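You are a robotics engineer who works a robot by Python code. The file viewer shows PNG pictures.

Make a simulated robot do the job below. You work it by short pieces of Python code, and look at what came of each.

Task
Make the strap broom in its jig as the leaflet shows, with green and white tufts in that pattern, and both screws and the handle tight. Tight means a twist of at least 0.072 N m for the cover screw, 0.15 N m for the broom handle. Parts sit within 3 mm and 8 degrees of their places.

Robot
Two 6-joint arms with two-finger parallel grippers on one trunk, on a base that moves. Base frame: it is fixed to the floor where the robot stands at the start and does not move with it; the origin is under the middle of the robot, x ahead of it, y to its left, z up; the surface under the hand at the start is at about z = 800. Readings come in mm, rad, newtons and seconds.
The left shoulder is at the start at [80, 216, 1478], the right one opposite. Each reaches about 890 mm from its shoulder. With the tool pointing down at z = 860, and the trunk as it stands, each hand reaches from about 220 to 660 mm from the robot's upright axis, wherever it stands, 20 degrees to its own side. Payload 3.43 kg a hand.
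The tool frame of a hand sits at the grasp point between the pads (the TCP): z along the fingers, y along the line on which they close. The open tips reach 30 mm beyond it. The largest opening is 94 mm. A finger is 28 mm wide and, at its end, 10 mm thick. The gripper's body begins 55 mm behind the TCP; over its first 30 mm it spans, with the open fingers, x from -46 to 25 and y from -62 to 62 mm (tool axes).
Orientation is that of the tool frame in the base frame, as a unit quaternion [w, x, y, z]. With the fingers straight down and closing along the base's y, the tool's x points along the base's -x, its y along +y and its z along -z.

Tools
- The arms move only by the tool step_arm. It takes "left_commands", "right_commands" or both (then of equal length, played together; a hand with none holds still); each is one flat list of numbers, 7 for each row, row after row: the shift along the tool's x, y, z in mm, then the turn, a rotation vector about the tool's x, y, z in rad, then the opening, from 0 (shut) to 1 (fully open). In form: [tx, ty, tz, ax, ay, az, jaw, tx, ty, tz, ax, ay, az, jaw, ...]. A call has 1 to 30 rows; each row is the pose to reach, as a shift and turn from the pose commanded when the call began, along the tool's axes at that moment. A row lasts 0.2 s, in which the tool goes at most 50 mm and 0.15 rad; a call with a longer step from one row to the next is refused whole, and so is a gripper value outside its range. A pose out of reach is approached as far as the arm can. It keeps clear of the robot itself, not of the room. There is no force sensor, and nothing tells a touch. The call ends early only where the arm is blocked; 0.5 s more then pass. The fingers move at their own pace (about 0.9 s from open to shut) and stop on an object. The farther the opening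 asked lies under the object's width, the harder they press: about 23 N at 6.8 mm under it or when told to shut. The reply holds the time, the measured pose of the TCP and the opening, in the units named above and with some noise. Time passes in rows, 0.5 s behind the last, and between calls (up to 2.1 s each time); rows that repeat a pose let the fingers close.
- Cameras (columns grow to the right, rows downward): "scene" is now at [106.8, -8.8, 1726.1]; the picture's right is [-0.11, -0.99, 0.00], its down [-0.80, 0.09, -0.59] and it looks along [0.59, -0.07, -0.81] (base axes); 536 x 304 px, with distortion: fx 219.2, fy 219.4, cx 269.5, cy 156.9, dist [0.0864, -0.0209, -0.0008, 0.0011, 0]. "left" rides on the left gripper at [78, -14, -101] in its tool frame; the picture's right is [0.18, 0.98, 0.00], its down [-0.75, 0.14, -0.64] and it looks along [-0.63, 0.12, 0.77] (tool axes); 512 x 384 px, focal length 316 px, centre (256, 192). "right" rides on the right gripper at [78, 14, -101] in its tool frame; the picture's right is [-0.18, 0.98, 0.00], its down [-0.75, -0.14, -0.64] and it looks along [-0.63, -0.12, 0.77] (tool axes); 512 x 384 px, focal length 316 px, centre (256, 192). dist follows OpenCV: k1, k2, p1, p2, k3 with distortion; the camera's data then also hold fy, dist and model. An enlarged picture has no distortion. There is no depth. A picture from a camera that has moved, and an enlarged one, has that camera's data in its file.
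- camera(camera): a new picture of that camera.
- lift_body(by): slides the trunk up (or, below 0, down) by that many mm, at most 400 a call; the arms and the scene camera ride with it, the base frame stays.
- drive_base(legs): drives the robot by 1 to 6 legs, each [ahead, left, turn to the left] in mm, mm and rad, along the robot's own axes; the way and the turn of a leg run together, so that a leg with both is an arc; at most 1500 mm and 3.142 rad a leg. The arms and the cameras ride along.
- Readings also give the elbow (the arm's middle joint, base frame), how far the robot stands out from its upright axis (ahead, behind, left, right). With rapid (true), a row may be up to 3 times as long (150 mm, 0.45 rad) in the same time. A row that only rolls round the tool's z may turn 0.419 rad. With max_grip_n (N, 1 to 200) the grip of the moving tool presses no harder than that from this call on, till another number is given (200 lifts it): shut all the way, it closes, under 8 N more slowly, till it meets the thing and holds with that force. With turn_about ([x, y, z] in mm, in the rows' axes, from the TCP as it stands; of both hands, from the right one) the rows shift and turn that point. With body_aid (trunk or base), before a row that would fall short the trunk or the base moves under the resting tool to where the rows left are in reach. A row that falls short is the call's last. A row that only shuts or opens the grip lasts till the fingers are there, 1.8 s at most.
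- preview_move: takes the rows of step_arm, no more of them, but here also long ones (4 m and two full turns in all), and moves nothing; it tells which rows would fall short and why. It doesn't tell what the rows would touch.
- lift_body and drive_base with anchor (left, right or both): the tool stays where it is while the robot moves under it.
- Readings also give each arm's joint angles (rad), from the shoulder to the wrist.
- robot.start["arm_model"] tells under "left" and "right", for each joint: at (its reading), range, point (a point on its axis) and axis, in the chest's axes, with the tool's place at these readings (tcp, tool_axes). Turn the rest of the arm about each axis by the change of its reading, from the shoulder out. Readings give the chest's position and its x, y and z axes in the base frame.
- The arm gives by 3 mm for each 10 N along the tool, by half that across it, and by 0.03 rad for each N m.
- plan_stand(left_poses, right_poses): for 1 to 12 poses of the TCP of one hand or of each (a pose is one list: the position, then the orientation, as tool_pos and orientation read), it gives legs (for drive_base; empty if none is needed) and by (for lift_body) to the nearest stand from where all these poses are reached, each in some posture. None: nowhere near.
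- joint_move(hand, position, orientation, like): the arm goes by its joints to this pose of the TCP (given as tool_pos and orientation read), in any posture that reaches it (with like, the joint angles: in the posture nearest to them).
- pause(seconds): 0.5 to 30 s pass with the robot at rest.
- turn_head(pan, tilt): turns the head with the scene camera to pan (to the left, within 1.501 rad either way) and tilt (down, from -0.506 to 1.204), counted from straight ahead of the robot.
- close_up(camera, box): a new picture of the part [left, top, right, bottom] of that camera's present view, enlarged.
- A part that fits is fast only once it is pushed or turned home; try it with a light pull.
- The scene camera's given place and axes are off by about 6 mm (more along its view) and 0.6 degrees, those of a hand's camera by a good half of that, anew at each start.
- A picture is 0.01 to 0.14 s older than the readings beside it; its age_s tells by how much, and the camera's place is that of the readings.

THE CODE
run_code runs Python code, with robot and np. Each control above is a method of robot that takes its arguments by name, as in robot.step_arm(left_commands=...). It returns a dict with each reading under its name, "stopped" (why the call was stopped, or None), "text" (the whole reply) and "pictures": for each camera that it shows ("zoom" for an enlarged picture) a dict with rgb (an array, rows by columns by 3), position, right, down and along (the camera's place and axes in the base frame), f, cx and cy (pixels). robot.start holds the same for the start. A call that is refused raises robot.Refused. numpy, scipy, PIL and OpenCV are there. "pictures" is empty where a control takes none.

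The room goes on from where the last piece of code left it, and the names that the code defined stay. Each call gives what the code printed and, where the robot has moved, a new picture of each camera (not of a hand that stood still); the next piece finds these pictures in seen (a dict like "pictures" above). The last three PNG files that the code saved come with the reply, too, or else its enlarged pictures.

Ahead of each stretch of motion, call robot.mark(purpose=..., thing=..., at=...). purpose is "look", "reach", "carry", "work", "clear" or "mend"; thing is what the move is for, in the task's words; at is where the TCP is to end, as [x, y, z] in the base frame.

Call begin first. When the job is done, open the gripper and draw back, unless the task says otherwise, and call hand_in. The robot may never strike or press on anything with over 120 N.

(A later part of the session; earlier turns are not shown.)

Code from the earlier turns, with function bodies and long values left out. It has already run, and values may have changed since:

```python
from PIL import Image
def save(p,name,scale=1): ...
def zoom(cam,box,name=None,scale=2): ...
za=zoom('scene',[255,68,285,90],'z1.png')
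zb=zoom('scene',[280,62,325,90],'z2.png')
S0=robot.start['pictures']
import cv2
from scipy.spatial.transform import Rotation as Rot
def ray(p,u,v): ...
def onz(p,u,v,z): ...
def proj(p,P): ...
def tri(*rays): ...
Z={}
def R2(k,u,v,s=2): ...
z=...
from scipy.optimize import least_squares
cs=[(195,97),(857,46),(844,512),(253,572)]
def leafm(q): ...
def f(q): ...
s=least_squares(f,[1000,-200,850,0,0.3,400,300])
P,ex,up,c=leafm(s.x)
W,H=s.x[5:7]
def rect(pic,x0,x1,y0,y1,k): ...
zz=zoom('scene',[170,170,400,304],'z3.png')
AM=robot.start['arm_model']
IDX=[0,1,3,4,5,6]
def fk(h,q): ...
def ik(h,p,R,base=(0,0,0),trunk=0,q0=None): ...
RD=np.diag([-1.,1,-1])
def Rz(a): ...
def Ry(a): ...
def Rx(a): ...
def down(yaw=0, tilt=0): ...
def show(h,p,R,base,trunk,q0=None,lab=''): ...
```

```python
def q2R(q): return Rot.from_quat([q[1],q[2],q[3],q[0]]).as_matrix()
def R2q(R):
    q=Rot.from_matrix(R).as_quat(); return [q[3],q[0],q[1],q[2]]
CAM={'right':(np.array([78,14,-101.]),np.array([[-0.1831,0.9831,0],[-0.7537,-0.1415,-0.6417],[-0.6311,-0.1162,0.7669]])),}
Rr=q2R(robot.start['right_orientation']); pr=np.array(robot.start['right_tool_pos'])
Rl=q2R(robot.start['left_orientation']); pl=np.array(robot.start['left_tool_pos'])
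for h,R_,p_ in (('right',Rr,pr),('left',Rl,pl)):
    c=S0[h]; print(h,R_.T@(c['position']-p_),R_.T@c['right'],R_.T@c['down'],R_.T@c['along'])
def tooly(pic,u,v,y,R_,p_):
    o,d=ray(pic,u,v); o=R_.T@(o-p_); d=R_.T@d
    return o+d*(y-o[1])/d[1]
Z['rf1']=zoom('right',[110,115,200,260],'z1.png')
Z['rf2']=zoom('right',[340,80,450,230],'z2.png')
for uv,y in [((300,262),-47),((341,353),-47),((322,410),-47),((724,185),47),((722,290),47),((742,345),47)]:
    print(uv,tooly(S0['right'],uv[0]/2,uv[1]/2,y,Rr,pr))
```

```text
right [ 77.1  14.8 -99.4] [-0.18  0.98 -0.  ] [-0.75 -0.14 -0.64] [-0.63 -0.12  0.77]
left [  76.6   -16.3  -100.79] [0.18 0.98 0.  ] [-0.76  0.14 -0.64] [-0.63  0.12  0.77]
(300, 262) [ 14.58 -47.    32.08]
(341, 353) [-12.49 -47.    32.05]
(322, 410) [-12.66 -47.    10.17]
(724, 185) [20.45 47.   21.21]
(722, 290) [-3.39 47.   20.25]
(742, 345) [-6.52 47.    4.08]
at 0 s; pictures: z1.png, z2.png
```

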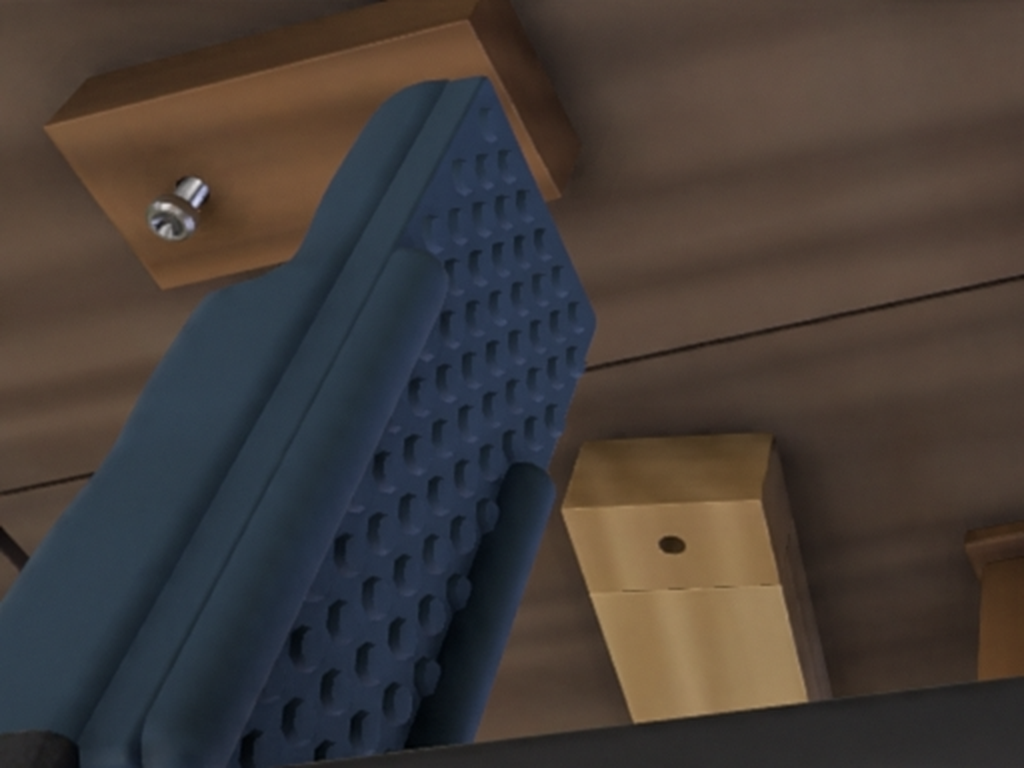

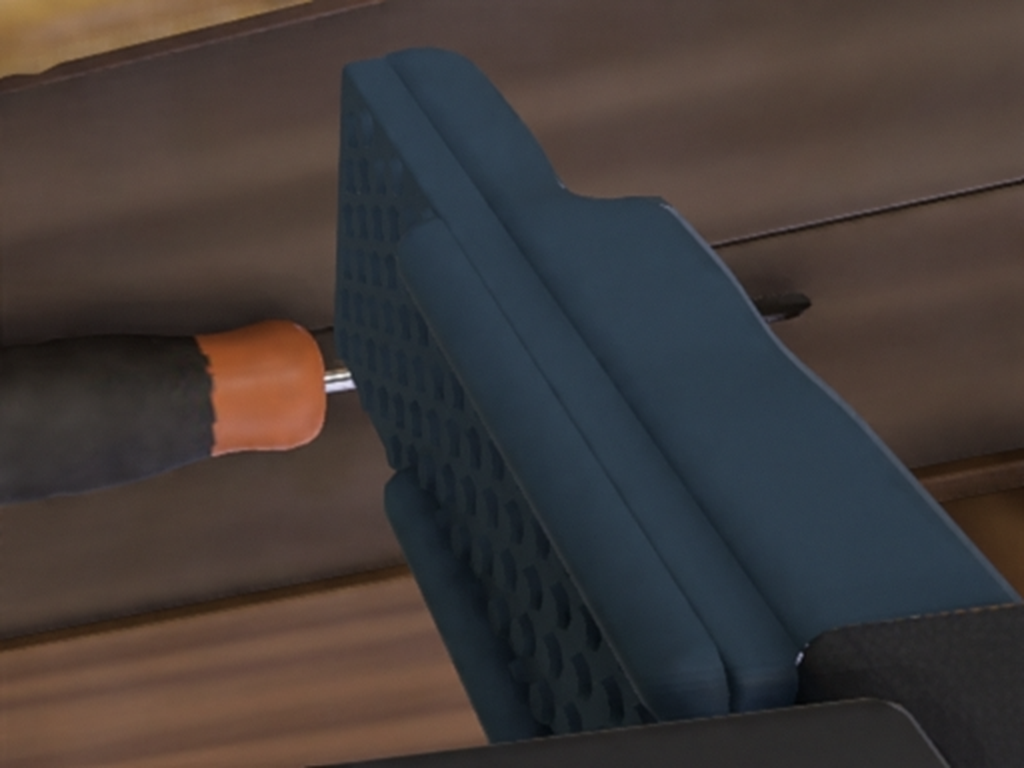

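```python
rr=[robot.camera(camera='right') for _ in range(6)]
print(rr[0].keys()); print(rr[0]['text'])
for r in rr: print(r.get('right_tool_pos'),r.get('right_orientation'),r['pictures']['right']['position'],r['pictures']['right']['along'].tolist(),r.get('clock'))
print(np.abs(rr[0]['pictures']['right']['rgb'].astype(float)-rr[1]['pictures']['right']['rgb']).mean())
print(robot.preview_move(right_commands=[0,0,-50,0,0,0,1]))
```

```text
dict_keys(['stopped', 'text', 'taken', 'pictures'])
taken
None None [ 508.4 -292.2 1100. ] [0.6311, -0.1162, -0.7669] None
None None [ 508.4 -292.2 1100. ] [0.6311, -0.1162, -0.7669] None
None None [ 508.4 -292.2 1100. ] [0.6311, -0.1162, -0.7669] None
None None [ 508.4 -292.2 1100. ] [0.6311, -0.1162, -0.7669] None
None None [ 508.4 -292.2 1100. ] [0.6311, -0.1162, -0.7669] None
None None [ 508.4 -292.2 1100. ] [0.6311, -0.1162, -0.7669] None
3.4148406982421875
{'stopped': None, 'text': 'every row is in reach', 'every row is in reach': '', 'pictures': {}}
at 0 s; pictures: scene
```

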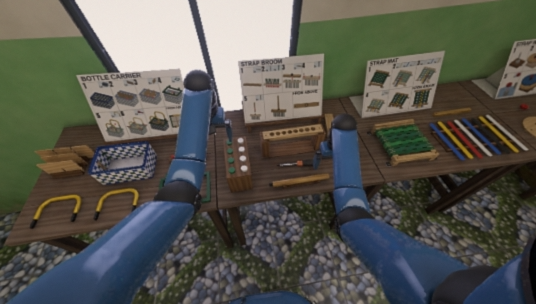

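```python
CMD={'right':[np.array([585.7,-307.2,999.9]),RD.copy(),1.0],'left':[np.array([651.8,121.5,1136.5]),RD.copy(),1.0]}
LAST={'r':robot.start}; LOG=[]
def meas(h,r=None):
    r=r or LAST['r']; return np.array(r[h+'_tool_pos'],float),q2R(r[h+'_orientation'])
def rv(R): return Rot.from_matrix(R).as_rotvec()
def mix(a,b,t): return (a[0]*(1-t)+b[0]*t, Rot.from_rotvec(rv(b[1]@a[1].T)*t).as_matrix()@a[1], a[2]*(1-t)+b[2]*t)
def W_(p=None,R=None,j=None,v=45,b=25,w=0.135): return dict(p=p,R=R,j=j,v=v,b=b,w=w)
def dense(h,wps,start=None):
    cur=start or CMD[h]; K=[(np.array(cur[0]),cur[1],cur[2])]
    for w in wps:
        K.append((K[-1][0] if w['p'] is None else np.array(w['p'],float), K[-1][1] if w['R'] is None else w['R'], K[-1][2] if w['j'] is None else w['j']))
    n=len(wps); L=[max(np.linalg.norm(K[i+1][0]-K[i][0]),1e-6) for i in range(n)]
    D=[K[0]];V=[]; t0=0
    for i in range(n):
        bl=0 if i==n-1 else min(wps[i]['b'],L[i]*0.5,L[i+1]*0.5)
        if bl<0.01: bl=0
        t1=1-bl/L[i]
        for t in np.linspace(t0,t1,25)[1:]: D.append(mix(K[i],K[i+1],t)); V.append((wps[i]['v'],wps[i]['w']))
        t0=0
        if bl>0:
            t0=bl/L[i+1]; a=mix(K[i],K[i+1],t1); c=mix(K[i+1],K[i+2],t0)
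            for t in np.linspace(0,1,13)[1:]:
                D.append(mix(mix(a,K[i+1],t),mix(K[i+1],c,t),t)); V.append((wps[i]['v']*(1-t)+wps[i+1]['v']*t,min(wps[i]['w'],wps[i+1]['w'])))
    s=[0]
    for i in range(len(D)-1):
        s.append(s[-1]+max(np.linalg.norm(D[i+1][0]-D[i][0])/V[i][0],np.linalg.norm(rv(D[i+1][1]@D[i][1].T))/V[i][1],1e-6))
    return D,np.array(s)
def sample(D,s,N):
    w=np.ones(N)
    if N>=4: w[0]=0.5;w[-1]=0.5
    u=np.cumsum(w)/w.sum()*s[-1]; out=[]
    for x in u:
        i=min(np.searchsorted(s,x,side='right')-1,len(D)-2); out.append(mix(D[i],D[i+1],min(1,(x-s[i])/(s[i+1]-s[i]))))
    return out
def plan(right=None,left=None,N=None):
    dd={h:dense(h,w) for h,w in (('right',right),('left',left)) if w}
    S=max(s[-1] for D,s in dd.values()); n=int(np.ceil(S-1e-3)); n=max(n+1 if n>=4 else n,1,N or 0)
    return {h:sample(D,s,n) for h,(D,s) in dd.items()}
def rows(h,poses):
    p0,R0,_=CMD[h]; out=[]
    for p,R,j in poses: out+=list(R0.T@(p-p0))+list(rv(R0.T@R))+[float(np.clip(j,0,1))]
    return [float(x) for x in out]
def status(r=None,hs=('right','left')):
    r=r or LAST['r']
    for h in hs:
        p,R=meas(h,r); print(h,'pos',p,'d',p-CMD[h][0],'drot',np.degrees(rv(R@CMD[h][1].T)),'w',r[h+'_width'],'q',r[h+'_joint angles'])
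    print('t',r['clock'],'trunk',r['trunk travel left (down, up)'],'stopped',r['stopped'])
def play(P,quiet=False,**kw):
    n=len(next(iter(P.values())))
    for a in range(0,n,30):
        args={h+'_commands':rows(h,P[h][a:a+30]) for h in P}
        r=robot.step_arm(**args,**kw); LAST['r']=r
        for h in P: CMD[h]=list(P[h][min(a+30,n)-1])
        LOG.append((r,{h:list(CMD[h]) for h in CMD}))
        if r['stopped']: print('STOPPED',r['text']); break
    if not quiet: status(r,tuple(P))
    return r
def go(right=None,left=None,N=None,quiet=False,**kw): return play(plan(right,left,N),quiet,**kw)
def grip(h,j,n=1,**kw): return play({h:[(CMD[h][0],CMD[h][1],j)]*n},**kw)
def check(P,base,trunk):
    for h in P:
        q=np.array(LAST['r'][h+'_joint angles']); worst=9; we=0; dq=0
        for p,R,j in P[h]:
            q1,e,mg=ik(h,p,R,base,trunk,q); dq=max(dq,np.abs(q1-q).max()); q=q1; we=max(we,e)
            if mg.min()<worst: worst=mg.min(); wj=mg.argmin(); wp=p
        print(h,len(P[h]),'rows; worst margin %.2f j%d at'%(worst,wj),wp,'err %.1f'%we,'max dq %.2f'%dq,'end q',q)
base=(182,-30,0)
for p in [(625,42),(622,92),(770,48),(766,98)]:
    for zt in (967,1105): show('right',(*p,zt),down(40,8),base,31)
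for p in [(806,-100),(812,-200),(819,-303)]:
    for zt in (967,1110): show('right',(*p,zt),down(93,8),base,31)
show('left',(760,340,1100),down(-90,20),base,31)
show('left',(720,340,1080),down(-80,20),base,31)
```

```text
[625  42 967] err 0.0 q [-0.67  0.22  0.    1.49  0.   -1.57 -0.03] minmargin 0.44 j5
 [ 625   42 1105] err 0.0 q [-0.67  0.3   0.    1.81  0.   -1.98 -0.03] minmargin 0.03 j5
 [622  92 967] err 0.0 q [-0.76  0.31  0.    1.36 -0.01 -1.53  0.06] minmargin 0.47 j5
 [ 622   92 1105] err 0.0 q [-0.76  0.38  0.    1.7  -0.01 -1.94  0.06] minmargin 0.07 j5
 [770  48 967] err 0.0 q [-0.52  0.64  0.    0.82  0.03 -1.33 -0.19] minmargin 0.68 j5
 [ 770   48 1105] err 0.0 q [-0.52  0.64  0.    1.26  0.03 -1.76 -0.18] minmargin 0.24 j5
 [766  98 967] err 0.0 q [-0.59  0.77  0.    0.58  0.02 -1.21 -0.11] minmargin 0.55 j3
 [ 766   98 1105] err 0.0 q [-0.59  0.71  0.    1.13  0.01 -1.7  -0.1 ] minmargin 0.31 j5
 [ 806 -100  967] err 0.0 q [-0.21  0.64  0.    0.83  0.14 -1.45 -1.43] minmargin 0.56 j5
 [ 806 -100 1110] err 0.0 q [-0.21  0.64  0.    1.28  0.15 -1.89 -1.36] minmargin 0.12 j5
 [ 812 -200  967] err 0.0 q [-0.03  0.61  0.    0.88  0.14 -1.49 -1.6 ] minmargin 0.51 j5
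 [ 812 -200 1110] err 0.0 q [-0.03  0.62  0.    1.31  0.15 -1.93 -1.54] minmargin 0.08 j5
 [ 819 -303  967] err 0.0 q [ 0.15  0.67  0.    0.77  0.14 -1.47 -1.79] minmargin 0.54 j5
 [ 819 -303 1110] err 0.0 q [ 0.15  0.66  0.    1.24  0.15 -1.92 -1.73] minmargin 0.08 j5
 [ 760  340 1100] err 0.0 q [ 0.42  0.59  0.    1.3   0.35 -2.01 -1.86] minmargin -0.01 j5
 [ 720  340 1080] err 0.0 q [ 0.46  0.44  0.    1.49  0.37 -2.   -1.72] minmargin 0.00 j5
at 0 s; pictures: none, as the robot has not moved
```

```python
def chest(r): return np.array(r['chest position'],float),np.array(r['chest axes'],float).T
def ride(r):
    c0,A0=chest(LAST['r']); c1,A1=chest(r)
    ya=np.arctan2(A1[1,0],A1[0,0])-np.arctan2(A0[1,0],A0[0,0]); Q=Rz(np.degrees(ya))
    for h in CMD: CMD[h][0]=c1+Q@(CMD[h][0]-c0); CMD[h][1]=Q@CMD[h][1]
    LAST['r']=r; LOG.append((r,{h:list(CMD[h]) for h in CMD}))
    print('chest',c1,'yaw',np.degrees(np.arctan2(A1[1,0],A1[0,0])),'robot',r['robot x, y, heading'],'out',r['stands out']); status(r)
def stand():
    c,A=chest(LAST['r']); return (c[0]-0.7,c[1],np.arctan2(A[1,0],A[0,0])),c[2]-1477.4
robot.mark(purpose='reach',thing='tufts in their rack',at=[767,-337,1030])
ride(robot.lift_body(by=30))
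r=robot.drive_base(legs=[[182,-30,0]]); ride(r); print(r['text'])
```

```text
chest [   1.6    0.1 1507.6] yaw 0.0 robot [3.1, 2.8, 0.004] out [698.0, 332.0, 304.0, 369.0]
right pos [ 586.4 -308.  1030.2] d [-0.2 -0.8  0.1] drot [0. 0. 0.] w 93.9 q [0.18, 0.464, 0.0, 1.33, 0.0, -1.794, -0.18]
left pos [ 651.   121.3 1166.4] d [-1.7 -0.2 -0.3] drot [ 0.11 -0.11  0.  ] w 94.1 q [-0.164, 0.757, 0.0, 1.253, 0.0, -2.011, 0.164]
t 1.1 trunk [-839.0, 1.0] stopped None
chest [ 179.3  -28.2 1508.6] yaw 0.09740273134101439 robot [179.6, -28.6, 0.001] out [696.0, 356.0, 336.0, 369.0]
right pos [ 764.5 -335.8 1031. ] d [-0.32 -1.29 -0.1 ] drot [0.   0.   0.02] w 93.9 q [0.18, 0.464, 0.0, 1.33, 0.0, -1.794, -0.18]
left pos [ 831.2   93.5 1167.7] d [ 1.01 -0.81  0.  ] drot [ 0.11 -0.11  0.02] w 94.1 q [-0.164, 0.757, 0.0, 1.253, 0.0, -2.011, 0.164]
t 3.8 trunk [-839.0, 1.0] stopped None
clock: 3.8
left_tool_pos: [831.2, 93.5, 1167.7]
left_orientation: [0.001, -0.001, 1.0, 0.001]
left_width: 94.1
left_joint angles: [-0.164, 0.757, 0.0, 1.253, 0.0, -2.011, 0.164]
left_elbow: [530.3, 141.6, 1266.4]
right_tool_pos: [764.5, -335.8, 1031.0]
right_orientation: [0.0, -0.001, 1.0, 0.0]
right_width: 93.9
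right_joint angles: [0.18, 0.464, 0.0, 1.33, 0.0, -1.794, -0.18]
right_elbow: [450.8, -281.0, 1202.6]
trunk travel left (down, up): [-839.0, 1.0]
robot x, y, heading: [179.6, -28.6, 0.001]
stands out: [696.0, 356.0, 336.0, 369.0]
chest position: [179.3, -28.2, 1508.6]
chest axes: [[1.0, 0.0017, 0.0012], [-0.0017, 1.0, -0.0003], [-0.0012, 0.0003, 1.0]]
head pan, tilt: [-0.113, 0.941]
at 4 s; pictures: scene, right, left
```

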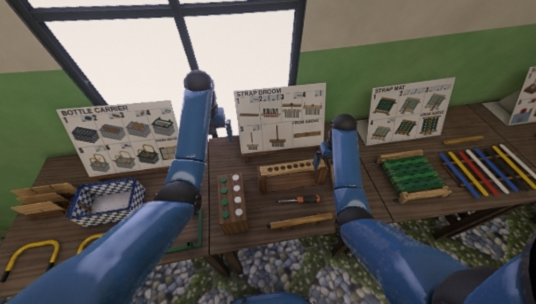

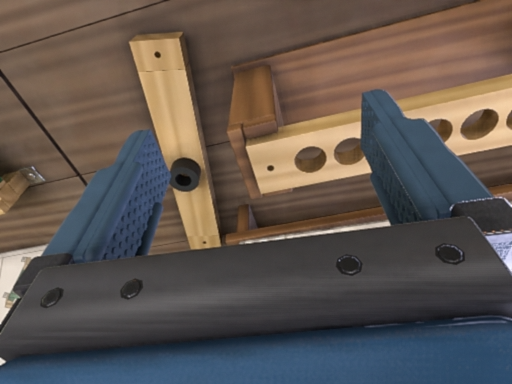

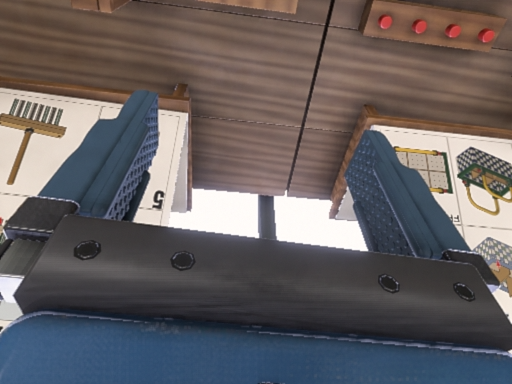

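```python
CMD['right'][0]+=np.array([-0.2,-0.9,0]); CMD['left'][0]+=np.array([0,-0.6,0])
POSE={}
def tag(k,cam,pid,r=None):
    Z[k]['cam']=cam; Z[k]['pid']=pid
    if (cam,pid) not in POSE and cam!='scene': POSE[(cam,pid)]=(meas(cam,r),[np.array(x) for x in CMD[cam][:2]])
for k in Z:
    cam={'s':'scene','l':'left','r':'right'}[k[0]] if k!='leaf' else 'scene'
    Z[k]['cam']=cam; Z[k]['pid']=0
def shot(k,cam,box=None,name=None,scale=2):
    Z[k]=zoom(cam,box) if box is not None else robot.camera(camera=cam)['pictures'][cam]
    tag(k,cam,len(LOG))
    if name: save(Z[k],name,scale)
    return Z[k]
shot('r1','right'); shot('l1','left'); shot('s1','scene')
shot('r1_bar','right',[225,90,385,210],'z1.png'); shot('r1_bar2','right',[400,70,512,154])
shot('r1_cov','right',[60,25,280,255],'z2.png'); shot('r1_cov1','right',[120,25,200,85]); shot('r1_cov2','right',[150,150,250,255])
shot('s1_all','scene',[210,150,345,238],'z3.png'); shot('s1_bar','scene',[255,155,330,195]); shot('s1_tuft','scene',[205,168,260,236])
for h in ('right',):
    p,R=meas(h); c=Z['r1']; print(R.T@(c['position']-p))
```

```text
[ 76.47  15.35 -98.  ]
at 4 s; pictures: z1.png, z2.png, z3.png
```

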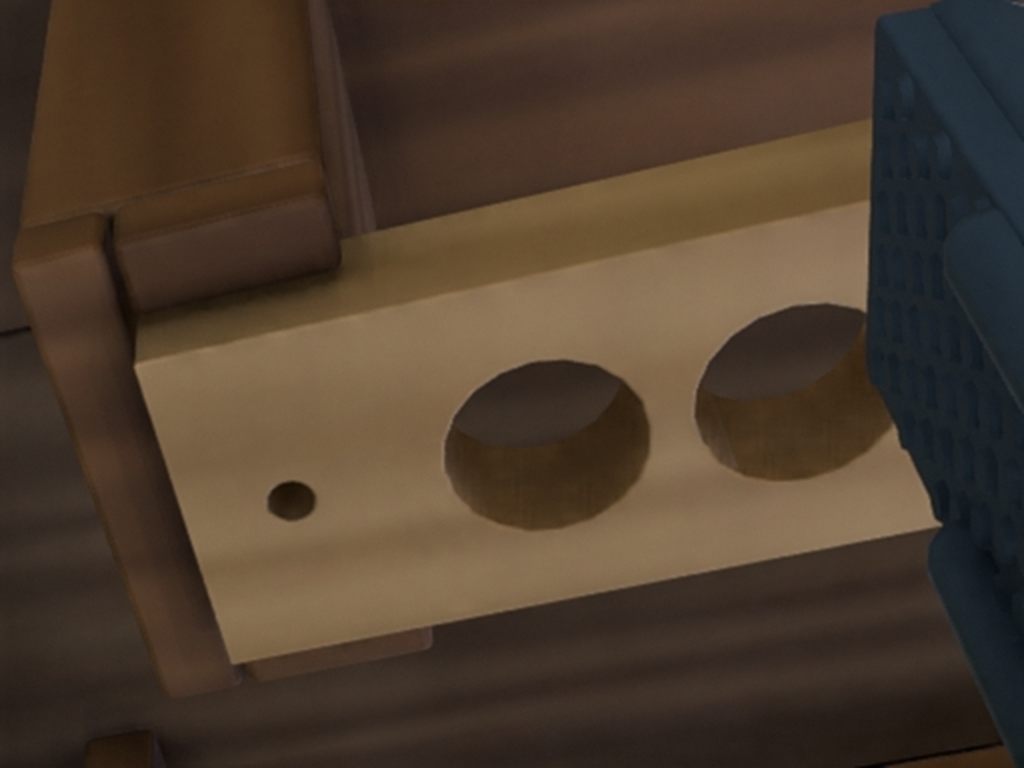

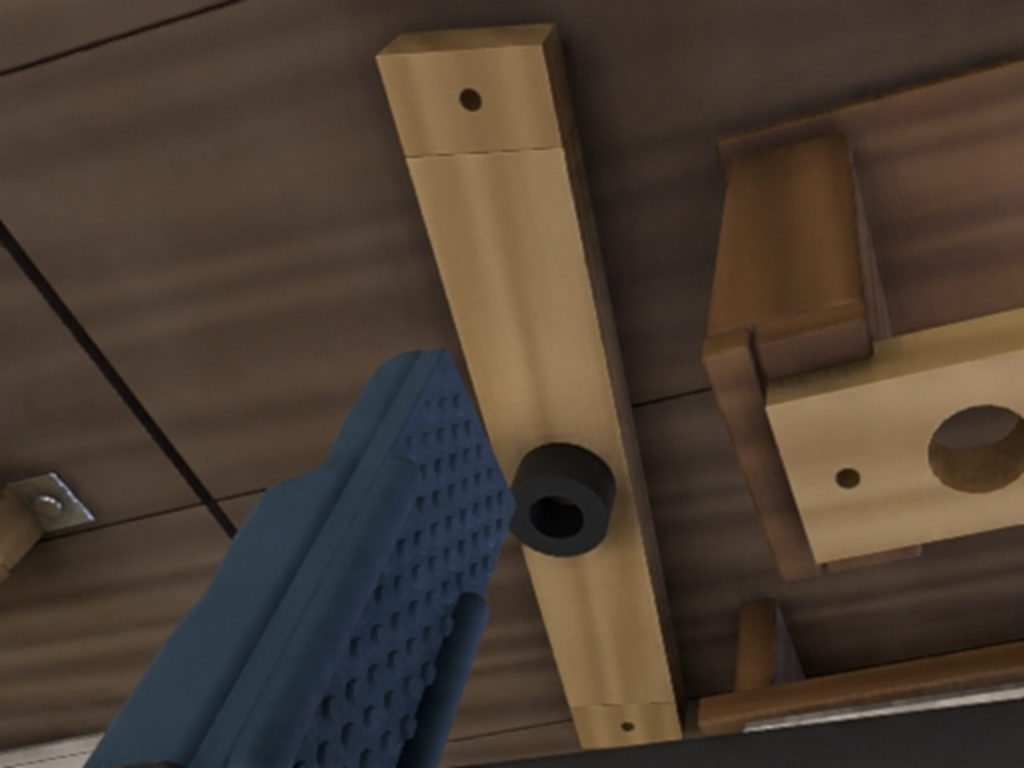

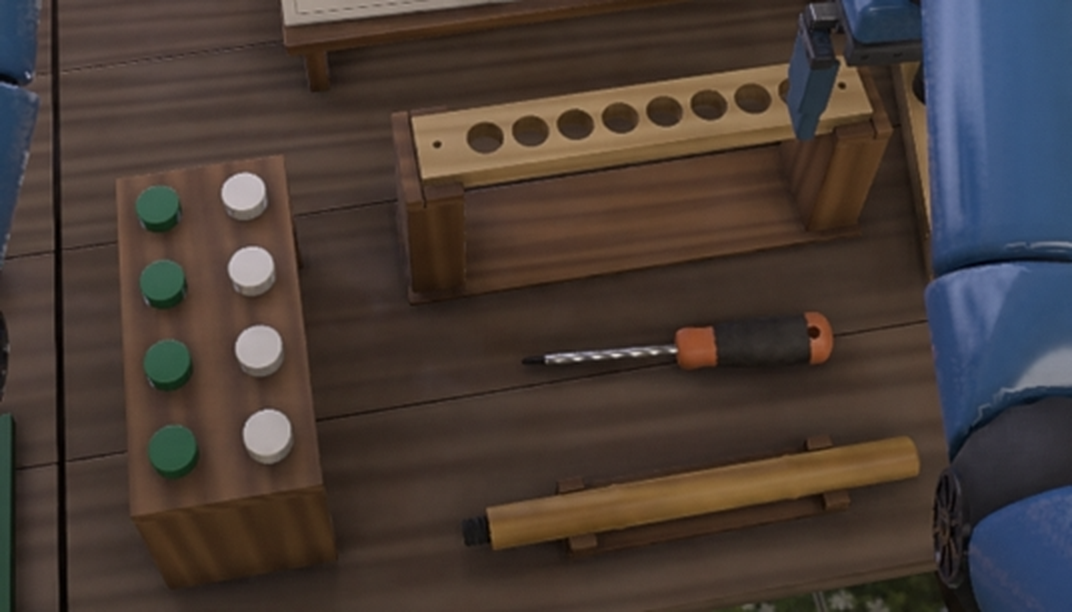

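```python
from scipy.ndimage import map_coordinates, gaussian_filter
def samp(pic,P,sig=0.6):
    if 'sm' not in pic: pic['sm']=gaussian_filter(pic['rgb'].astype(float),(sig,sig,0))
    uv=proj(pic,P.reshape(-1,3))-0.5
    out=np.stack([map_coordinates(pic['sm'][...,c],[uv[:,1],uv[:,0]],order=1,cval=np.nan) for c in range(3)],-1)
    return out.reshape(P.shape[:-1]+(3,))
def fitcirc(pic,c,r,win=4,arc=None,fixr=None,it=3):
    c=np.array(c,float); an=np.radians(np.arange(0,360,4) if arc is None else np.arange(arc[0],arc[1],3))
    for k in range(it):
        rr=np.linspace(max(r-win,0.3),r+win,61); d=np.stack([np.cos(an),np.sin(an),0*an],-1)
        I=samp(pic,c+d[:,None,:]*rr[None,:,None])
        g=np.linalg.norm(np.gradient(gaussian_filter(I,(0,1.5,0)),axis=1),axis=-1)
        ok=~np.isnan(g).any(1)
        if ok.sum()<15: return None
        i=np.nanargmax(g[ok],1); pts=c[:2]+d[ok,:2]*rr[i][:,None]
        s=least_squares(lambda q:np.linalg.norm(pts-q[:2],axis=1)-(fixr or q[2]),[c[0],c[1],r],loss='cauchy',f_scale=0.25)
        c[:2]=s.x[:2]; r=fixr or s.x[2]; win=max(win*0.55,1.0)
    return c,r,np.mean(np.abs(s.fun)<0.4)
def top(pic,c,w,h,k=6):
    xs,ys=np.meshgrid(np.arange(h/2,-h/2,-1/k),np.arange(w/2,-w/2,-1/k),indexing='ij')
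    return np.nan_to_num(samp(pic,np.stack([c[0]+xs,c[1]+ys,c[2]+0*xs],-1))).astype(np.uint8)
OBS={}
def addc(k,name,c,r,minq=0.6,**kw):
    o=fitcirc(Z[k],c,r,**kw)
    if o is None: print(k,name,'none'); return
    print(k,name,o[0],'r %.2f q %.2f'%o[1:], '' if o[2]>=minq else 'DROPPED')
    if o[2]>=minq: OBS[(k,name)]=proj(Z[k],o[0])
    return o
def addp(k,name,u,v,s=2): OBS[(k,name)]=np.array([u/s,v/s])
hp=[(231,224),(314,213),(397,203),(478,192),(560,181),(641,171),(721,160),(801,150)]
for i,(u,v) in enumerate(hp): addc('s_jig','h%d'%(i+1),onz(Z['s_jig'],u/2,v/2,940),11.5)
hp=[(485,137),(530,130),(575,124),(620,118),(664,111),(708,105),(752,98)]
for i,(u,v) in enumerate(hp): addc('s1_bar','h%d'%(i+1),onz(Z['s1_all'],u/2,v/2,940),11.5)
addc('l_jig','h1',onz(Z['l_jig'],261/2,620/2,940),11.5); addc('l_jig','sL',onz(Z['l_jig'],478/2,642/2,940),2.6,win=1.5)
addc('r1_bar','h8',onz(Z['r1_bar'],547/2,445/2,940),11.5);addc('r1_bar','h7',onz(Z['r1_bar'],800/2,392/2,940),11.5); addc('r1_bar','sR',onz(Z['r1_bar'],291/2,500/2,940),2.6,win=1.5)
addc('r1_bar2','h3',onz(Z['r1'],479,124,940),11.5)
addc('s_jig','sL',onz(Z['s_jig'],143/2,236/2,940),2.6,win=1.5);addc('s_jig','sR',onz(Z['s_jig'],885/2,139/2,940),2.6,win=1.5)
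addc('s1_bar','sL',onz(Z['s1_all'],437/2,144/2,940),2.6,win=1.5);addc('s1_bar','sR',onz(Z['s1_all'],842/2,86/2,940),2.6,win=1.5)
for n,(u,v) in dict(W4=(244,192),W3=(251,267),W2=(259,347),W1=(267,433),G4=(157,205),G3=(162,281),G2=(167,361),G1=(172,448)).items():
    addc('s1_tuft',n,onz(Z['s1_all'],u/2,v/2,947),13,arc=(-100,100),win=3)
for n,(u,v) in dict(W4=(386,633),W3=(381,456),W2=(359,238),G4=(579,652),G3=(586,482),G2=(596,269)).items():
    addc('l_tufts',n,onz(Z['l_tufts'],u/2,v/2,947),13,arc=(-100,100),win=3)
for n in ['h1','h8','h7','sL','sR','W4','W3','W2','G4']:
    print(n,tri(*[ray(Z[k],*uv) for (k,m),uv in OBS.items() if m==n]))
```

```text
s_jig h1 [ 809.04 -100.94  940.  ] r 11.77 q 0.96 
s_jig h2 [ 810.77 -129.85  940.  ] r 11.85 q 0.96 
s_jig h3 [ 812.51 -158.76  940.  ] r 11.80 q 0.98 
s_jig h4 [ 814.18 -187.71  940.  ] r 11.80 q 0.97 
s_jig h5 [ 815.94 -216.67  940.  ] r 11.84 q 0.93 
s_jig h6 [ 817.69 -245.63  940.  ] r 11.83 q 0.97 
s_jig h7 [ 819.39 -274.53  940.  ] r 11.80 q 0.98 
s_jig h8 [ 821.06 -303.47  940.  ] r 11.87 q 0.96 
s1_bar h1 [809.06 -99.3  940.  ] r 11.83 q 1.00 
s1_bar h2 [ 810.85 -128.25  940.  ] r 11.85 q 1.00 
s1_bar h3 [ 812.57 -157.23  940.  ] r 11.83 q 0.96 
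s1_bar h4 [ 814.24 -186.12  940.  ] r 11.86 q 0.99 
s1_bar h5 [ 815.99 -215.08  940.  ] r 11.83 q 0.98 
s1_bar h6 [ 817.79 -244.02  940.  ] r 11.85 q 1.00 
s1_bar h7 [ 819.5  -272.95  940.  ] r 11.86 q 0.98 
l_jig h1 [ 805.6  -100.15  940.  ] r 11.64 q 1.00 
l_jig sL [803.47 -70.26 940.  ] r 2.78 q 1.00 
r1_bar h8 [ 821.13 -305.44  940.  ] r 11.51 q 1.00 
r1_bar h7 [ 819.21 -277.47  940.  ] r 11.52 q 0.78 
r1_bar sR [ 823.19 -334.85  940.  ] r 2.76 q 1.00 
r1_bar2 h3 [ 813.37 -193.52  940.  ] r 11.58 q 1.00 
s_jig sL [807.34 -70.48 940.  ] r 2.62 q 0.87 
s_jig sR [ 822.8  -333.71  940.  ] r 2.54 q 0.89 
s1_bar sL [807.29 -68.77 940.  ] r 2.74 q 1.00 
s1_bar sR [ 823.09 -332.26  940.  ] r 2.67 q 0.97 
s1_tuft W4 [782.44  51.87 947.  ] r 13.09 q 0.87 
s1_tuft W3 [730.55  48.72 947.  ] r 12.99 q 0.96 
s1_tuft W2 [678.48  45.44 947.  ] r 13.13 q 1.00 
s1_tuft W1 [626.64  42.16 947.  ] r 13.15 q 0.96 
s1_tuft G4 [779.92 103.82 947.  ] r 12.79 q 0.69 
s1_tuft G3 [727.74 100.9  947.  ] r 12.88 q 0.69 
s1_tuft G2 [676.44  97.49 947.  ] r 12.58 q 0.87 
s1_tuft G1 [624.34  94.16 947.  ] r 12.65 q 0.91 
l_tufts W4 [777.31  48.06 947.  ] r 12.85 q 0.97 
l_tufts W3 [729.18  46.53 947.  ] r 10.20 q 0.52 DROPPED
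l_tufts W2 [676.82  41.14 947.  ] r 12.79 q 1.00 
l_tufts G4 [773.95  98.63 947.  ] r 12.57 q 0.88 
l_tufts G3 [723.65  95.02 947.  ] r 12.68 q 0.96 
l_tufts G2 [673.53  91.55 947.  ] r 12.57 q 0.99 
h1 (array([806.94, -99.97, 941.27]), array([1.06, 1.36, 1.82]))
h8 (array([ 824.29, -305.  ,  936.04]), array([0.32, 0.32]))
h7 (array([ 823.95, -275.74,  933.85]), array([1.04, 1.02, 0.48]))
sL (array([804.24, -69.49, 942.37]), array([2.04, 1.08, 1.54]))
sR (array([ 826.66, -334.95,  935.2 ]), array([0.26, 0.73, 0.95]))
W4 (array([773.94,  50.17, 956.13]), array([2.51, 2.51]))
W3 (array([ 384.14,  -18.44, 1575.87]), array([0.]))
W2 (array([672.19,  44.08, 960.07]), array([0.06, 0.06]))
G4 (array([766.95,  99.9 , 962.49]), array([3.12, 3.12]))
at 4 s; pictures: none, as the robot has not moved
```

```python
RT=down(40,8); RB=down(93.4,8)
def tcp_for(pt,R,off): return np.array(pt,float)-R@np.array(off,float)
hov=tcp_for([779,50,995],RT,[0,0,24])
P=plan(right=[W_([770,-200,1040],down(15,3),0.85,b=80),W_(hov,RT,0.6)],left=[W_([745,320,1075],down(-80,40),1.0)])
check(P,*stand())
print(robot.preview_move(right_commands=rows('right',P['right']),left_commands=rows('left',P['left']))['text'])
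robot.mark(purpose='reach',thing='white tuft',at=list(hov))
r=play(P)
shot('r2','right'); shot('l2','left'); shot('s2','scene')
```

```text
right 13 rows; worst margin 0.21 j5 at [ 766.52 -287.5  1034.25] err 0.0 max dq 0.09 end q [-0.5   0.64  0.    0.99  0.03 -1.49 -0.19]
left 13 rows; worst margin 0.01 j5 at [ 826.64  103.14 1163.84] err 0.0 max dq 0.18 end q [ 0.51  0.52  0.    1.22  0.7  -1.92 -1.72]
every row is in reach
right pos [ 778.4   48.  1016.7] d [ 1.96  0.15 -2.07] drot [-0.3  0.2  0.1] w 56.6 q [-0.504, 0.648, 0.0, 0.976, 0.024, -1.489, -0.194]
left pos [ 745.   318.3 1073.5] d [ 0.  -1.7 -1.5] drot [-0.12  0.11  0.06] w 94.1 q [0.515, 0.524, 0.0, 1.218, 0.703, -1.923, -1.723]
t 7.4 trunk [-839.0, 1.0] stopped None
at 7 s; pictures: scene, right, left
```

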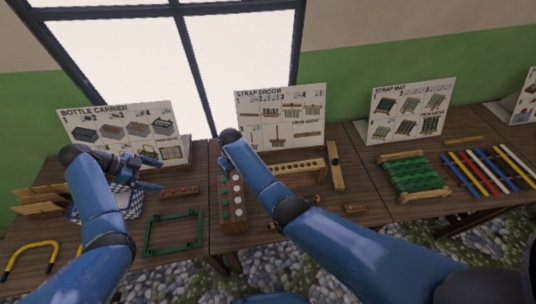

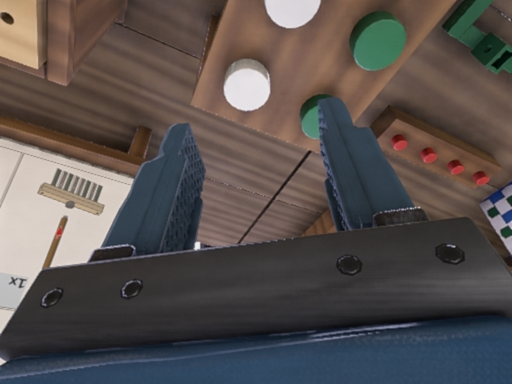

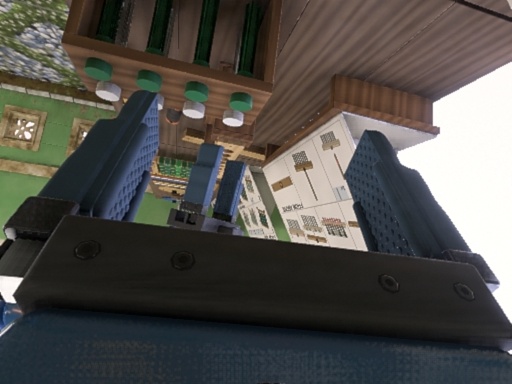

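```python
def saveR(k,name,scale=2,rot=True):
    im=Image.fromarray(Z[k]['rgb'].astype(np.uint8)); im=im.resize((im.width*scale,im.height*scale),Image.LANCZOS)
    (im.rotate(180) if rot else im).save(name)
shot('l2_rack','left',[60,0,300,180]); saveR('l2_rack','z1.png')
shot('l2_bar','left',[160,80,290,177]); saveR('l2_bar','z2.png')
shot('r2_w','right',[170,0,420,187],'z3.png'); shot('r2_w4','right',[195,45,300,124]); shot('r2_bar','right',[0,0,100,75])
shot('s2_right','scene',[300,135,390,225])
for key in ('r1','r2'):
    (p,R),(pc,Rc)=POSE[('right',Z[key]['pid'])]; c=Z[key]; print(R.T@(c['position']-p),Rc.T@(c['position']-pc),np.round(Rc.T@c['along'],4).tolist())
```

```text
[ 76.47  15.35 -98.  ] [ 76.6   14.94 -97.9 ] [-0.6309, -0.1184, 0.7668]
[  76.27   14.63 -100.58] [ 74.4   13.5  -98.75] [-0.6273, -0.1198, 0.7695]
at 7 s; pictures: z1.png, z2.png, z3.png
```

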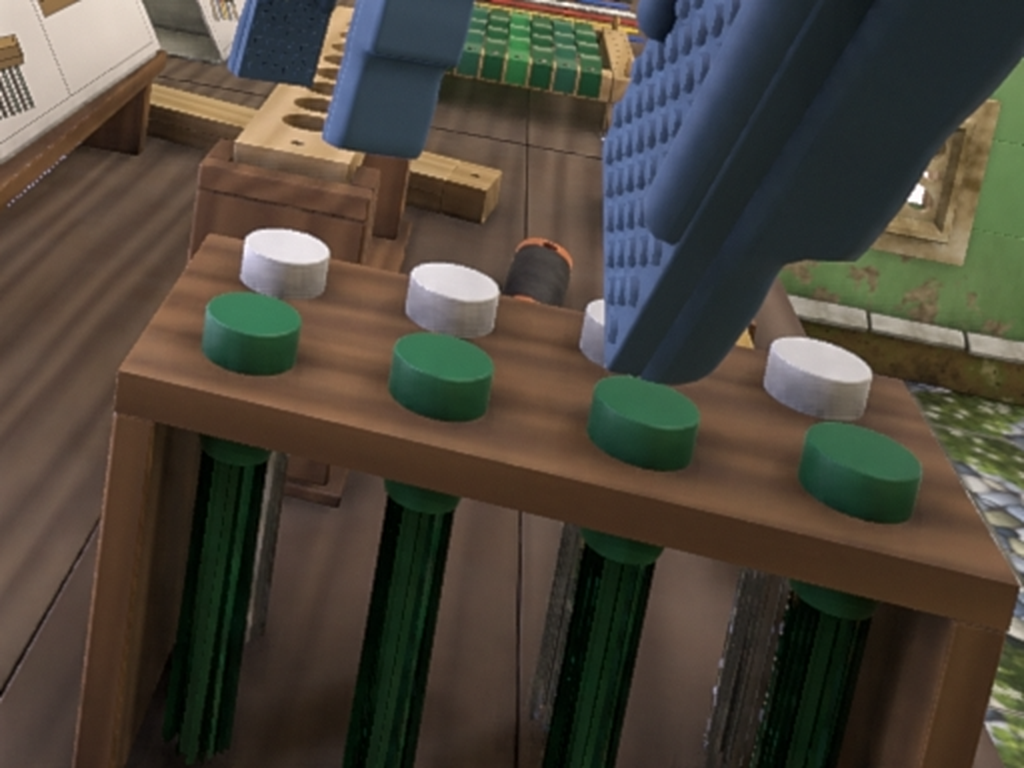

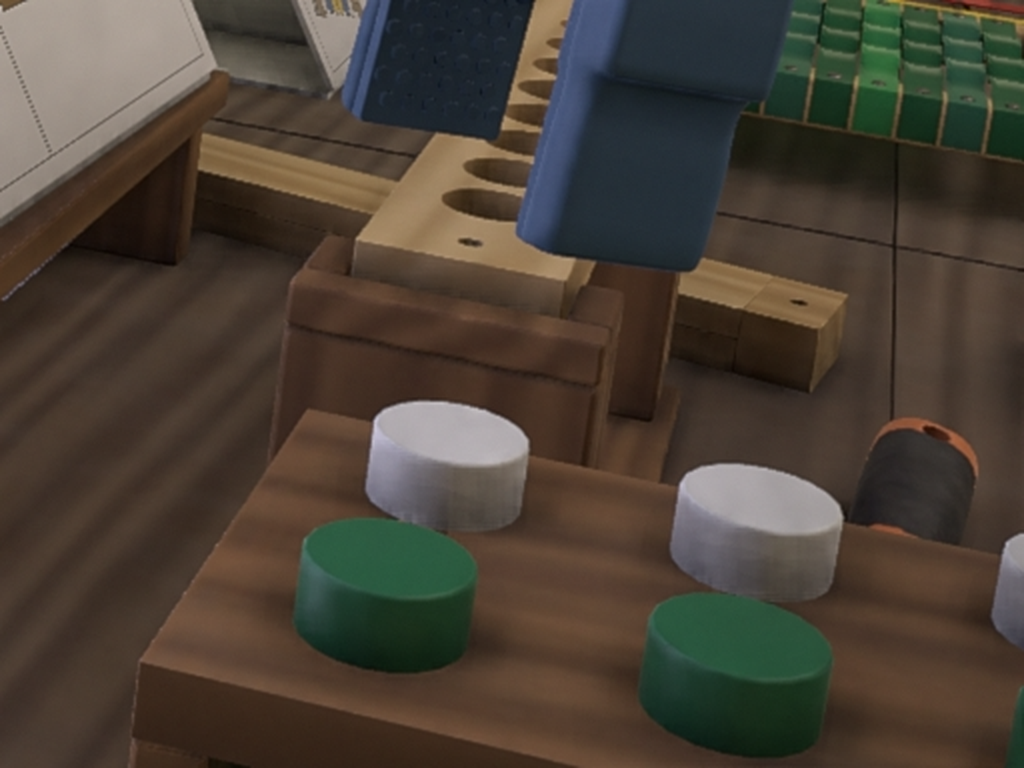

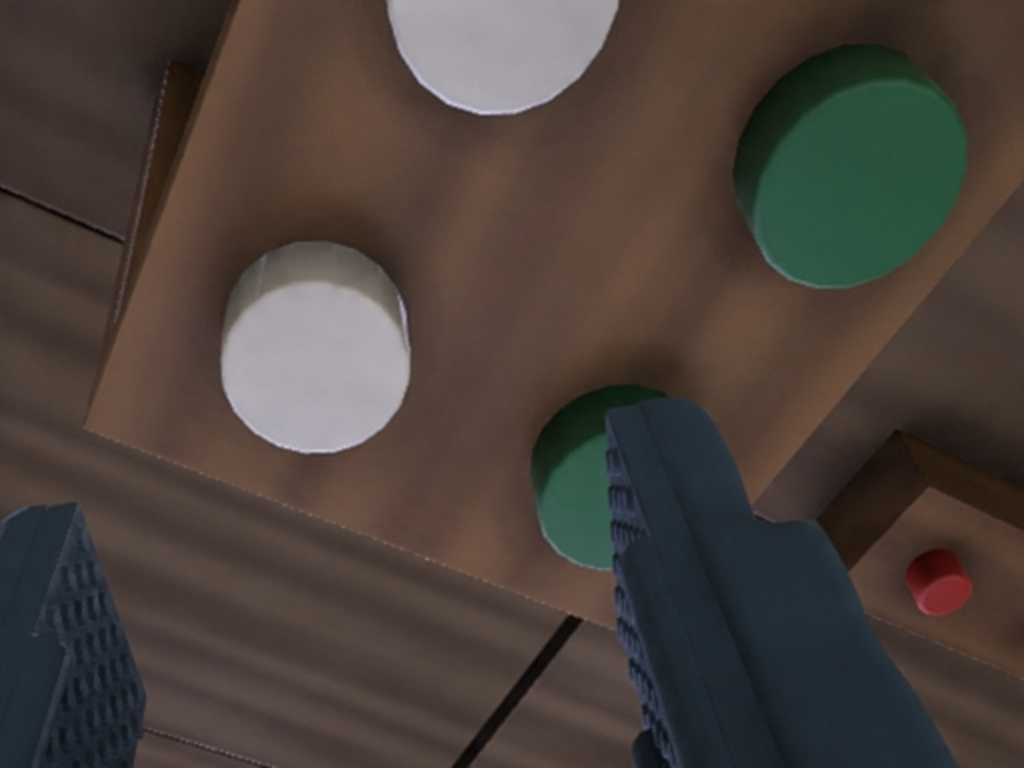

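```python
print(LOG[-1][0]['pictures'].keys(), LOG[-1][0]['text'][-400:])
def addr(k,name,u,v,s=2):
    H_,W__=Z[k]['rgb'].shape[:2]; OBS[(k,name)]=np.array([W__-u/s,H_-v/s])
def onzr(k,u,v,z,s=2):
    H_,W__=Z[k]['rgb'].shape[:2]; return onz(Z[k],W__-u/s,H_-v/s,z)
OBS[('r1_bar2','h4')]=OBS.pop(('r1_bar2','h3'))
addc('r2_w4','W4',onz(Z['r2_w'],316/2,368/2,942),13,arc=(-60,140),win=2)
addc('r2_w','G3',onz(Z['r2_w'],851/2,183/2,942),13,arc=(-40,160),win=2)
addc('r2_bar','sL',onz(Z['r2'],6,18,935),2.6,win=2)
addr('l2_bar','W4',450,435); addr('l2_bar','G4',388,560); addr('l2_bar','W3',759,504); addr('l2_bar','G3',738,641)
addr('l2_rack','G2',644,405); addr('l2_rack','G1',861,457); addr('l2_rack','W1',818,363)
addr('l2_bar','sL',470,242); addr('l2_bar','cA',799,302)
addp('r1_cov','cA',470,99); addp('r1_cov','cB',627,727); addp('rf1','cA',672,545)
addr('l2_bar','rk_fl',140,662); addp('l_tufts','rk_fl',666,727); addp('s_tufts','rk_fl',398,88); addp('s1_all','rk_fl',116,179)
addr('l2_bar','rk_fr',308,409); addp('r2_w','rk_fr',84,429); addp('s_tufts','rk_fr',607,62); addp('s1_all','rk_fr',283,155)
addr('l2_bar','b_nl',567,281); addp('l_jig','b_nl',530,515); addp('s_jig','b_nl',117,291)
addp('r1_bar','b_nr',136,363); addp('s_jig','b_nr',941,183); addp('r1_bar','b_fr',232,664); addp('s_jig','b_fr',900,87)
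# fingertip corners in the tool frame: (picture, x, side, u, v, opening)
FING=[('rf1',14,-1,484,76,94),('rf1',-14,-1,597,320,94),('rf2',14,1,343,67,94),('rf2',-14,1,335,345,94),('r2_w',14,-1,77,503,56.5),('r2_w',-14,-1,146,695,56.5),('r2_w',14,1,606,411,56.5)]
def camR(p): return np.stack([p['right'],p['down'],p['along']],1)
def ortho(R): u,_,vt=np.linalg.svd(R); return u@vt
MR={'right':ortho(RD.T@camR(S0['right'])),'left':ortho(q2R(robot.start['left_orientation']).T@camR(S0['left']))}
MP={'right':np.array([76.6,14.9,-99.3]),'left':np.array([76.6,-16.3,-100.8])}
POSE[('right',0)]=(meas('right',robot.start),None); POSE[('left',0)]=(meas('left',robot.start),None)
for k in ('l0','l1','l2','r0','r1','r2'):
    h=Z[k]['cam']; (p,R),_=POSE[(h,Z[k]['pid'])]; print(k,R.T@(Z[k]['position']-p),np.degrees(rv(R.T@ortho(camR(Z[k]))@MR[h].T)))
```

```text
dict_keys([]) allow a turn about the tool's z of: [1.222, -4.712]
right joints allow a turn about the tool's z of: [3.142, -2.793]
trunk travel left (down, up): [-839.0, 1.0]
robot x, y, heading: [179.9, -28.7, 0.001]
stands out: [642.0, 356.0, 541.0, 336.0]
chest position: [180.1, -29.2, 1507.9]
chest axes: [[1.0, 0.0017, -0.0003], [-0.0017, 1.0, -0.0003], [0.0003, 0.0003, 1.0]]
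head pan, tilt: [-0.113, 0.941]
r2_w4 W4 [783.2   46.85 942.  ] r 13.12 q 1.00 
r2_w G3 [728.1   94.72 942.  ] r 13.11 q 0.99 
r2_bar sL [809.46 -73.61 935.  ] r 2.89 q 1.00 
l0 [  76.6   -16.3  -100.79] [0. 0. 0.]
l1 [  78.53  -15.14 -100.19] [ 0.07 -0.19  0.08]
l2 [ 78.41 -13.02 -99.19] [ 0.01 -0.21  0.1 ]
r0 [ 77.1  14.8 -99.4] [0. 0. 0.]
r1 [ 76.47  15.35 -98.  ] [0.15 0.01 0.04]
r2 [  76.27   14.63 -100.58] [ 0.21 -0.06  0.07]
at 7 s; pictures: none, as the robot has not moved
```

```python
MP={'right':np.array([77.0,14.6,-99.8]),'left':np.array([77.9,-14.6,-100.3])}
def toolpose(cam,pid):
    k=next(k for k in Z if Z[k].get('cam')==cam and Z[k].get('pid')==pid); c=Z[k]
    if cam=='scene': return np.array(c['position'],float),ortho(camR(c))
    (p,R),_=POSE[(cam,pid)]; R2_=ortho(camR(c))@MR[cam].T
    Rm=Rot.from_rotvec(0.5*rv(R2_@R.T)).as_matrix()@R
    return 0.5*(p+c['position']-Rm@MP[cam]),Rm
MR['scene']=np.eye(3); MP['scene']=np.zeros(3)
CAL={c:np.zeros(6) for c in MR}; DP={}; PT={}
def E(v): return Rot.from_rotvec(v).as_matrix()
def mount(cam,cal=None):
    cal=CAL[cam] if cal is None else cal; return MP[cam]+cal[:3],MR[cam]@E(cal[3:]/1000)
def setpose(pic,p,R):
    q={a:b for a,b in pic.items()}; q['position']=p; q['right'],q['down'],q['along']=R.T; return q
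def tp(cam,pid,d=None):
    p,R=toolpose(cam,pid); d=DP.get((cam,pid),np.zeros(6)) if d is None else d
    return p+d[:3],E(d[3:]/1000)@R
def C(k):
    pic=Z[k]; p,R=tp(pic['cam'],pic['pid']); mp,mr=mount(pic['cam']); return setpose(pic,p+R@mp,R@mr)
def CT(k):
    pic=Z[k]; return setpose(pic,*mount(pic['cam']))
HN={'sL':-132,'sR':132}; HN.update({'h%d'%(i+1):(i-3.5)*29 for i in range(8)})
def struct(g):
    bx,by,bz,ba,bs,rx,ry,rz,ra,rs=g; o={}
    for n,t in HN.items(): o[n]=np.array([bx+bs*t*np.sin(ba),by-bs*t*np.cos(ba),bz])
    for i in range(4):
        for cn,sg in (('W',-1),('G',1)):
            a,b=(i-1.5)*52*rs,sg*26*rs; o[cn+str(i+1)]=np.array([rx+a*np.cos(ra)-b*np.sin(ra),ry+a*np.sin(ra)+b*np.cos(ra),rz])
    return o
G=np.array([815,-202,936,0.06,1,703,72,942,0.06,1.]); TOBS=[]
def BA(verbose=True):
    global G
    from scipy.sparse import lil_matrix
    keys=sorted({(Z[k]['cam'],Z[k]['pid']) for k,n in OBS}); base={k:toolpose(*k) for k in keys}
    S_=struct(G); free=sorted({n for k,n in OBS if n not in S_ and sum(1 for a,b in OBS if b==n)>1})
    for n in free:
        if n not in PT: PT[n]=tri(*[ray(C(k),*uv) for (k,m),uv in OBS.items() if m==n])[0]
    cams=['scene','right','left']
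    x0=np.r_[np.concatenate([CAL[c] for c in cams]),G,np.concatenate([DP.get(k,np.zeros(6)) for k in keys]),np.concatenate([PT[n] for n in free])]
    ob=[(k,n,uv) for (k,n),uv in OBS.items() if n in S_ or n in free]
    def un(x):
        cal={c:x[6*i:6*i+6] for i,c in enumerate(cams)}; g=x[18:28]; dp={k:x[28+6*i:34+6*i] for i,k in enumerate(keys)}
        o=28+6*len(keys); pt=struct(g); pt.update({n:x[o+3*i:o+3*i+3] for i,n in enumerate(free)}); return cal,g,dp,pt
    def pj(pic,p,R,P):
        v=R.T@(P-p); return np.array([pic['cx']+pic['f']*v[0]/v[2],pic['cy']+pic['f']*v[1]/v[2]]),v[2]
    def f(x):
        cal,g,dp,pt=un(x); mt={c:mount(c,cal[c]) for c in cams}; cp={}
        for k in keys:
            p,R=base[k]; p=p+dp[k][:3]; R=E(dp[k][3:]/1000)@R; cp[k]=(p+R@mt[k[0]][0],R@mt[k[0]][1])
        res=[]
        for k,n,uv in ob:
            pic=Z[k]; u,d=pj(pic,*cp[(pic['cam'],pic['pid'])],pt[n]); mm=d/pic['f']
            res.append((u-uv)*mm/np.hypot(0.2,0.5*mm))
        for k,fx,sd,u,v,w in FING:
            pic=Z[k]; uu,d=pj(pic,*mt[pic['cam']],np.array([fx,sd*w/2,30])); res.append((uu-np.array([u,v])/2)*d/pic['f']/0.6)
        for c in cams: res.append(cal[c]/(np.array([4,4,7,8,8,8]) if c=='scene' else np.array([2.5,2.5,2.5,5,5,5])))
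        for k in keys: res.append(dp[k]/np.array([.55,.55,.55,1,1,1])/(1.5 if k[0]=='scene' else 1))
        res.append([(g[4]-1)/0.004,(g[9]-1)/0.004])
        return np.concatenate(res)
    s=least_squares(f,x0,loss='soft_l1',f_scale=1.5,x_scale='jac')
    cal,G,dp,pt=un(s.x); CAL.update(cal); DP.update(dp); PT.update(pt)
    if verbose:
        for c in cams: print(c,CAL[c])
        print('G',np.round(G,4).tolist()); print('cost',s.cost,len(s.fun))
        for i,(k,n,uv) in enumerate(ob):
            if np.abs(s.fun[2*i:2*i+2]).max()>2.5: print('  big',k,n,s.fun[2*i:2*i+2])
        print('fing',s.fun[2*len(ob):2*len(ob)+2*len(FING)])
    return s
s=BA()
for k in DP: print(k,DP[k])
for n in PT: print(n,PT[n])
```

```text
scene [  2.99   0.91   8.     1.36  -0.09 -10.06]
right [-2.6  -1.62  0.54  0.53  1.14 -1.12]
left [-1.59 -1.77 -2.18 -3.79  6.23 -0.9 ]
G [820.6897, -204.6262, 934.6784, 0.0716, 1.0005, 706.2586, 67.8544, 940.0965, 0.0703, 0.9974]
cost 22.18386240040349 210
fing [ 0.49 -0.49  0.64  1.18 -1.03 -0.53 -1.2   0.58  0.67 -0.69  1.21  1.44 -1.46 -0.22]
('left', 0) [ 0.21 -0.29 -0.37  0.16  0.07 -0.69]
('left', 3) [ 0.13  0.47  0.25 -0.22  0.51  0.68]
('right', 0) [-0.21 -0.1  -0.14 -0.    0.2  -0.14]
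('right', 2) [ 0.11  0.34  0.6   0.1  -0.21  0.39]
('right', 3) [-0.27 -0.33 -0.21 -0.07  0.16 -0.28]
('scene', 0) [-0.08 -0.02  0.1   0.28  0.04 -0.37]
('scene', 2) [ 0.09 -0.1  -0.2  -0.45 -0.07  0.6 ]
b_fr [ 853.27 -347.4   935.44]
b_nl [787.22 -61.43 934.76]
b_nr [ 807.97 -350.69  934.71]
cA [ 762.82 -428.25  823.02]
rk_fl [809.32 127.17 928.94]
rk_fr [817.    23.83 928.88]
sL [811.24 -72.9  934.68]
sR [ 830.14 -336.36  934.68]
h1 [ 813.42 -103.33  934.68]
h2 [ 815.5  -132.27  934.68]
h3 [ 817.57 -161.22  934.68]
h4 [ 819.65 -190.16  934.68]
h5 [ 821.73 -219.1   934.68]
h6 [ 823.8  -248.04  934.68]
h7 [ 825.88 -276.98  934.68]
h8 [ 827.96 -305.92  934.68]
W1 [630.47  36.52 940.1 ]
G1 [626.83  88.26 940.1 ]
W2 [682.21  40.16 940.1 ]
G2 [678.57  91.9  940.1 ]
W3 [733.95  43.81 940.1 ]
G3 [730.31  95.55 940.1 ]
W4 [785.69  47.45 940.1 ]
G4 [782.05  99.19 940.1 ]
at 7 s; pictures: none, as the robot has not moved
```

```python
def vz(pic,u,v,xy):
    o,d=ray(pic,u,v); t=((np.array(xy[:2])-o[:2])@d[:2])/(d[:2]@d[:2]); P=o+t*d; return P,np.linalg.norm(P[:2]-xy[:2])
print('tuft bottom',vz(C('l2_rack'),512-200/2,384-752/2,PT['G4']))
pt,Rt=tp('right',3); bias=pt-CMD['right'][0]; print('bias',bias,np.degrees(rv(Rt@CMD['right'][1].T)))
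def grasp_tcp(n): return tcp_for([PT[n][0],PT[n][1],936],RT,[0,0,26.0])
g=grasp_tcp('W4'); print(g)
robot.mark(purpose='reach',thing='white tuft',at=list(g))
r=go(right=[W_(g-bias+[0,0,22],RT,0.44,v=25,b=8),W_(g-bias+[0,0,0.5],v=12)])
shot('r3','right'); shot('r3_w','right',[170,80,350,215],'z1.png')
Z['l3_bar']=zoom('left',[185,80,285,155]); Z['l3_bar'].update(cam='left',pid=3); saveR('l3_bar','z2.png')
print(Z['l3_bar']['position'],Z['l2']['position'])
```

```text
tuft bottom (array([779.52,  98.66, 802.96]), np.float64(2.584690466819915))
bias [ 2.01 -0.05 -1.81] [-0.37  0.12  0.03]
[782.92  45.12 961.75]
right pos [783.7  44.2 961.9] d [ 2.79 -0.97 -2.16] drot [0.17 0.25 0.02] w 41.7 q [-0.494, 0.698, 0.0, 0.707, 0.035, -1.269, -0.211]
t 9.2 trunk [-839.0, 1.0] stopped None
[ 710.5  437.7 1099.1] [ 710.6  438.  1098.9]
at 9 s; pictures: scene, right, z1.png, z2.png
```

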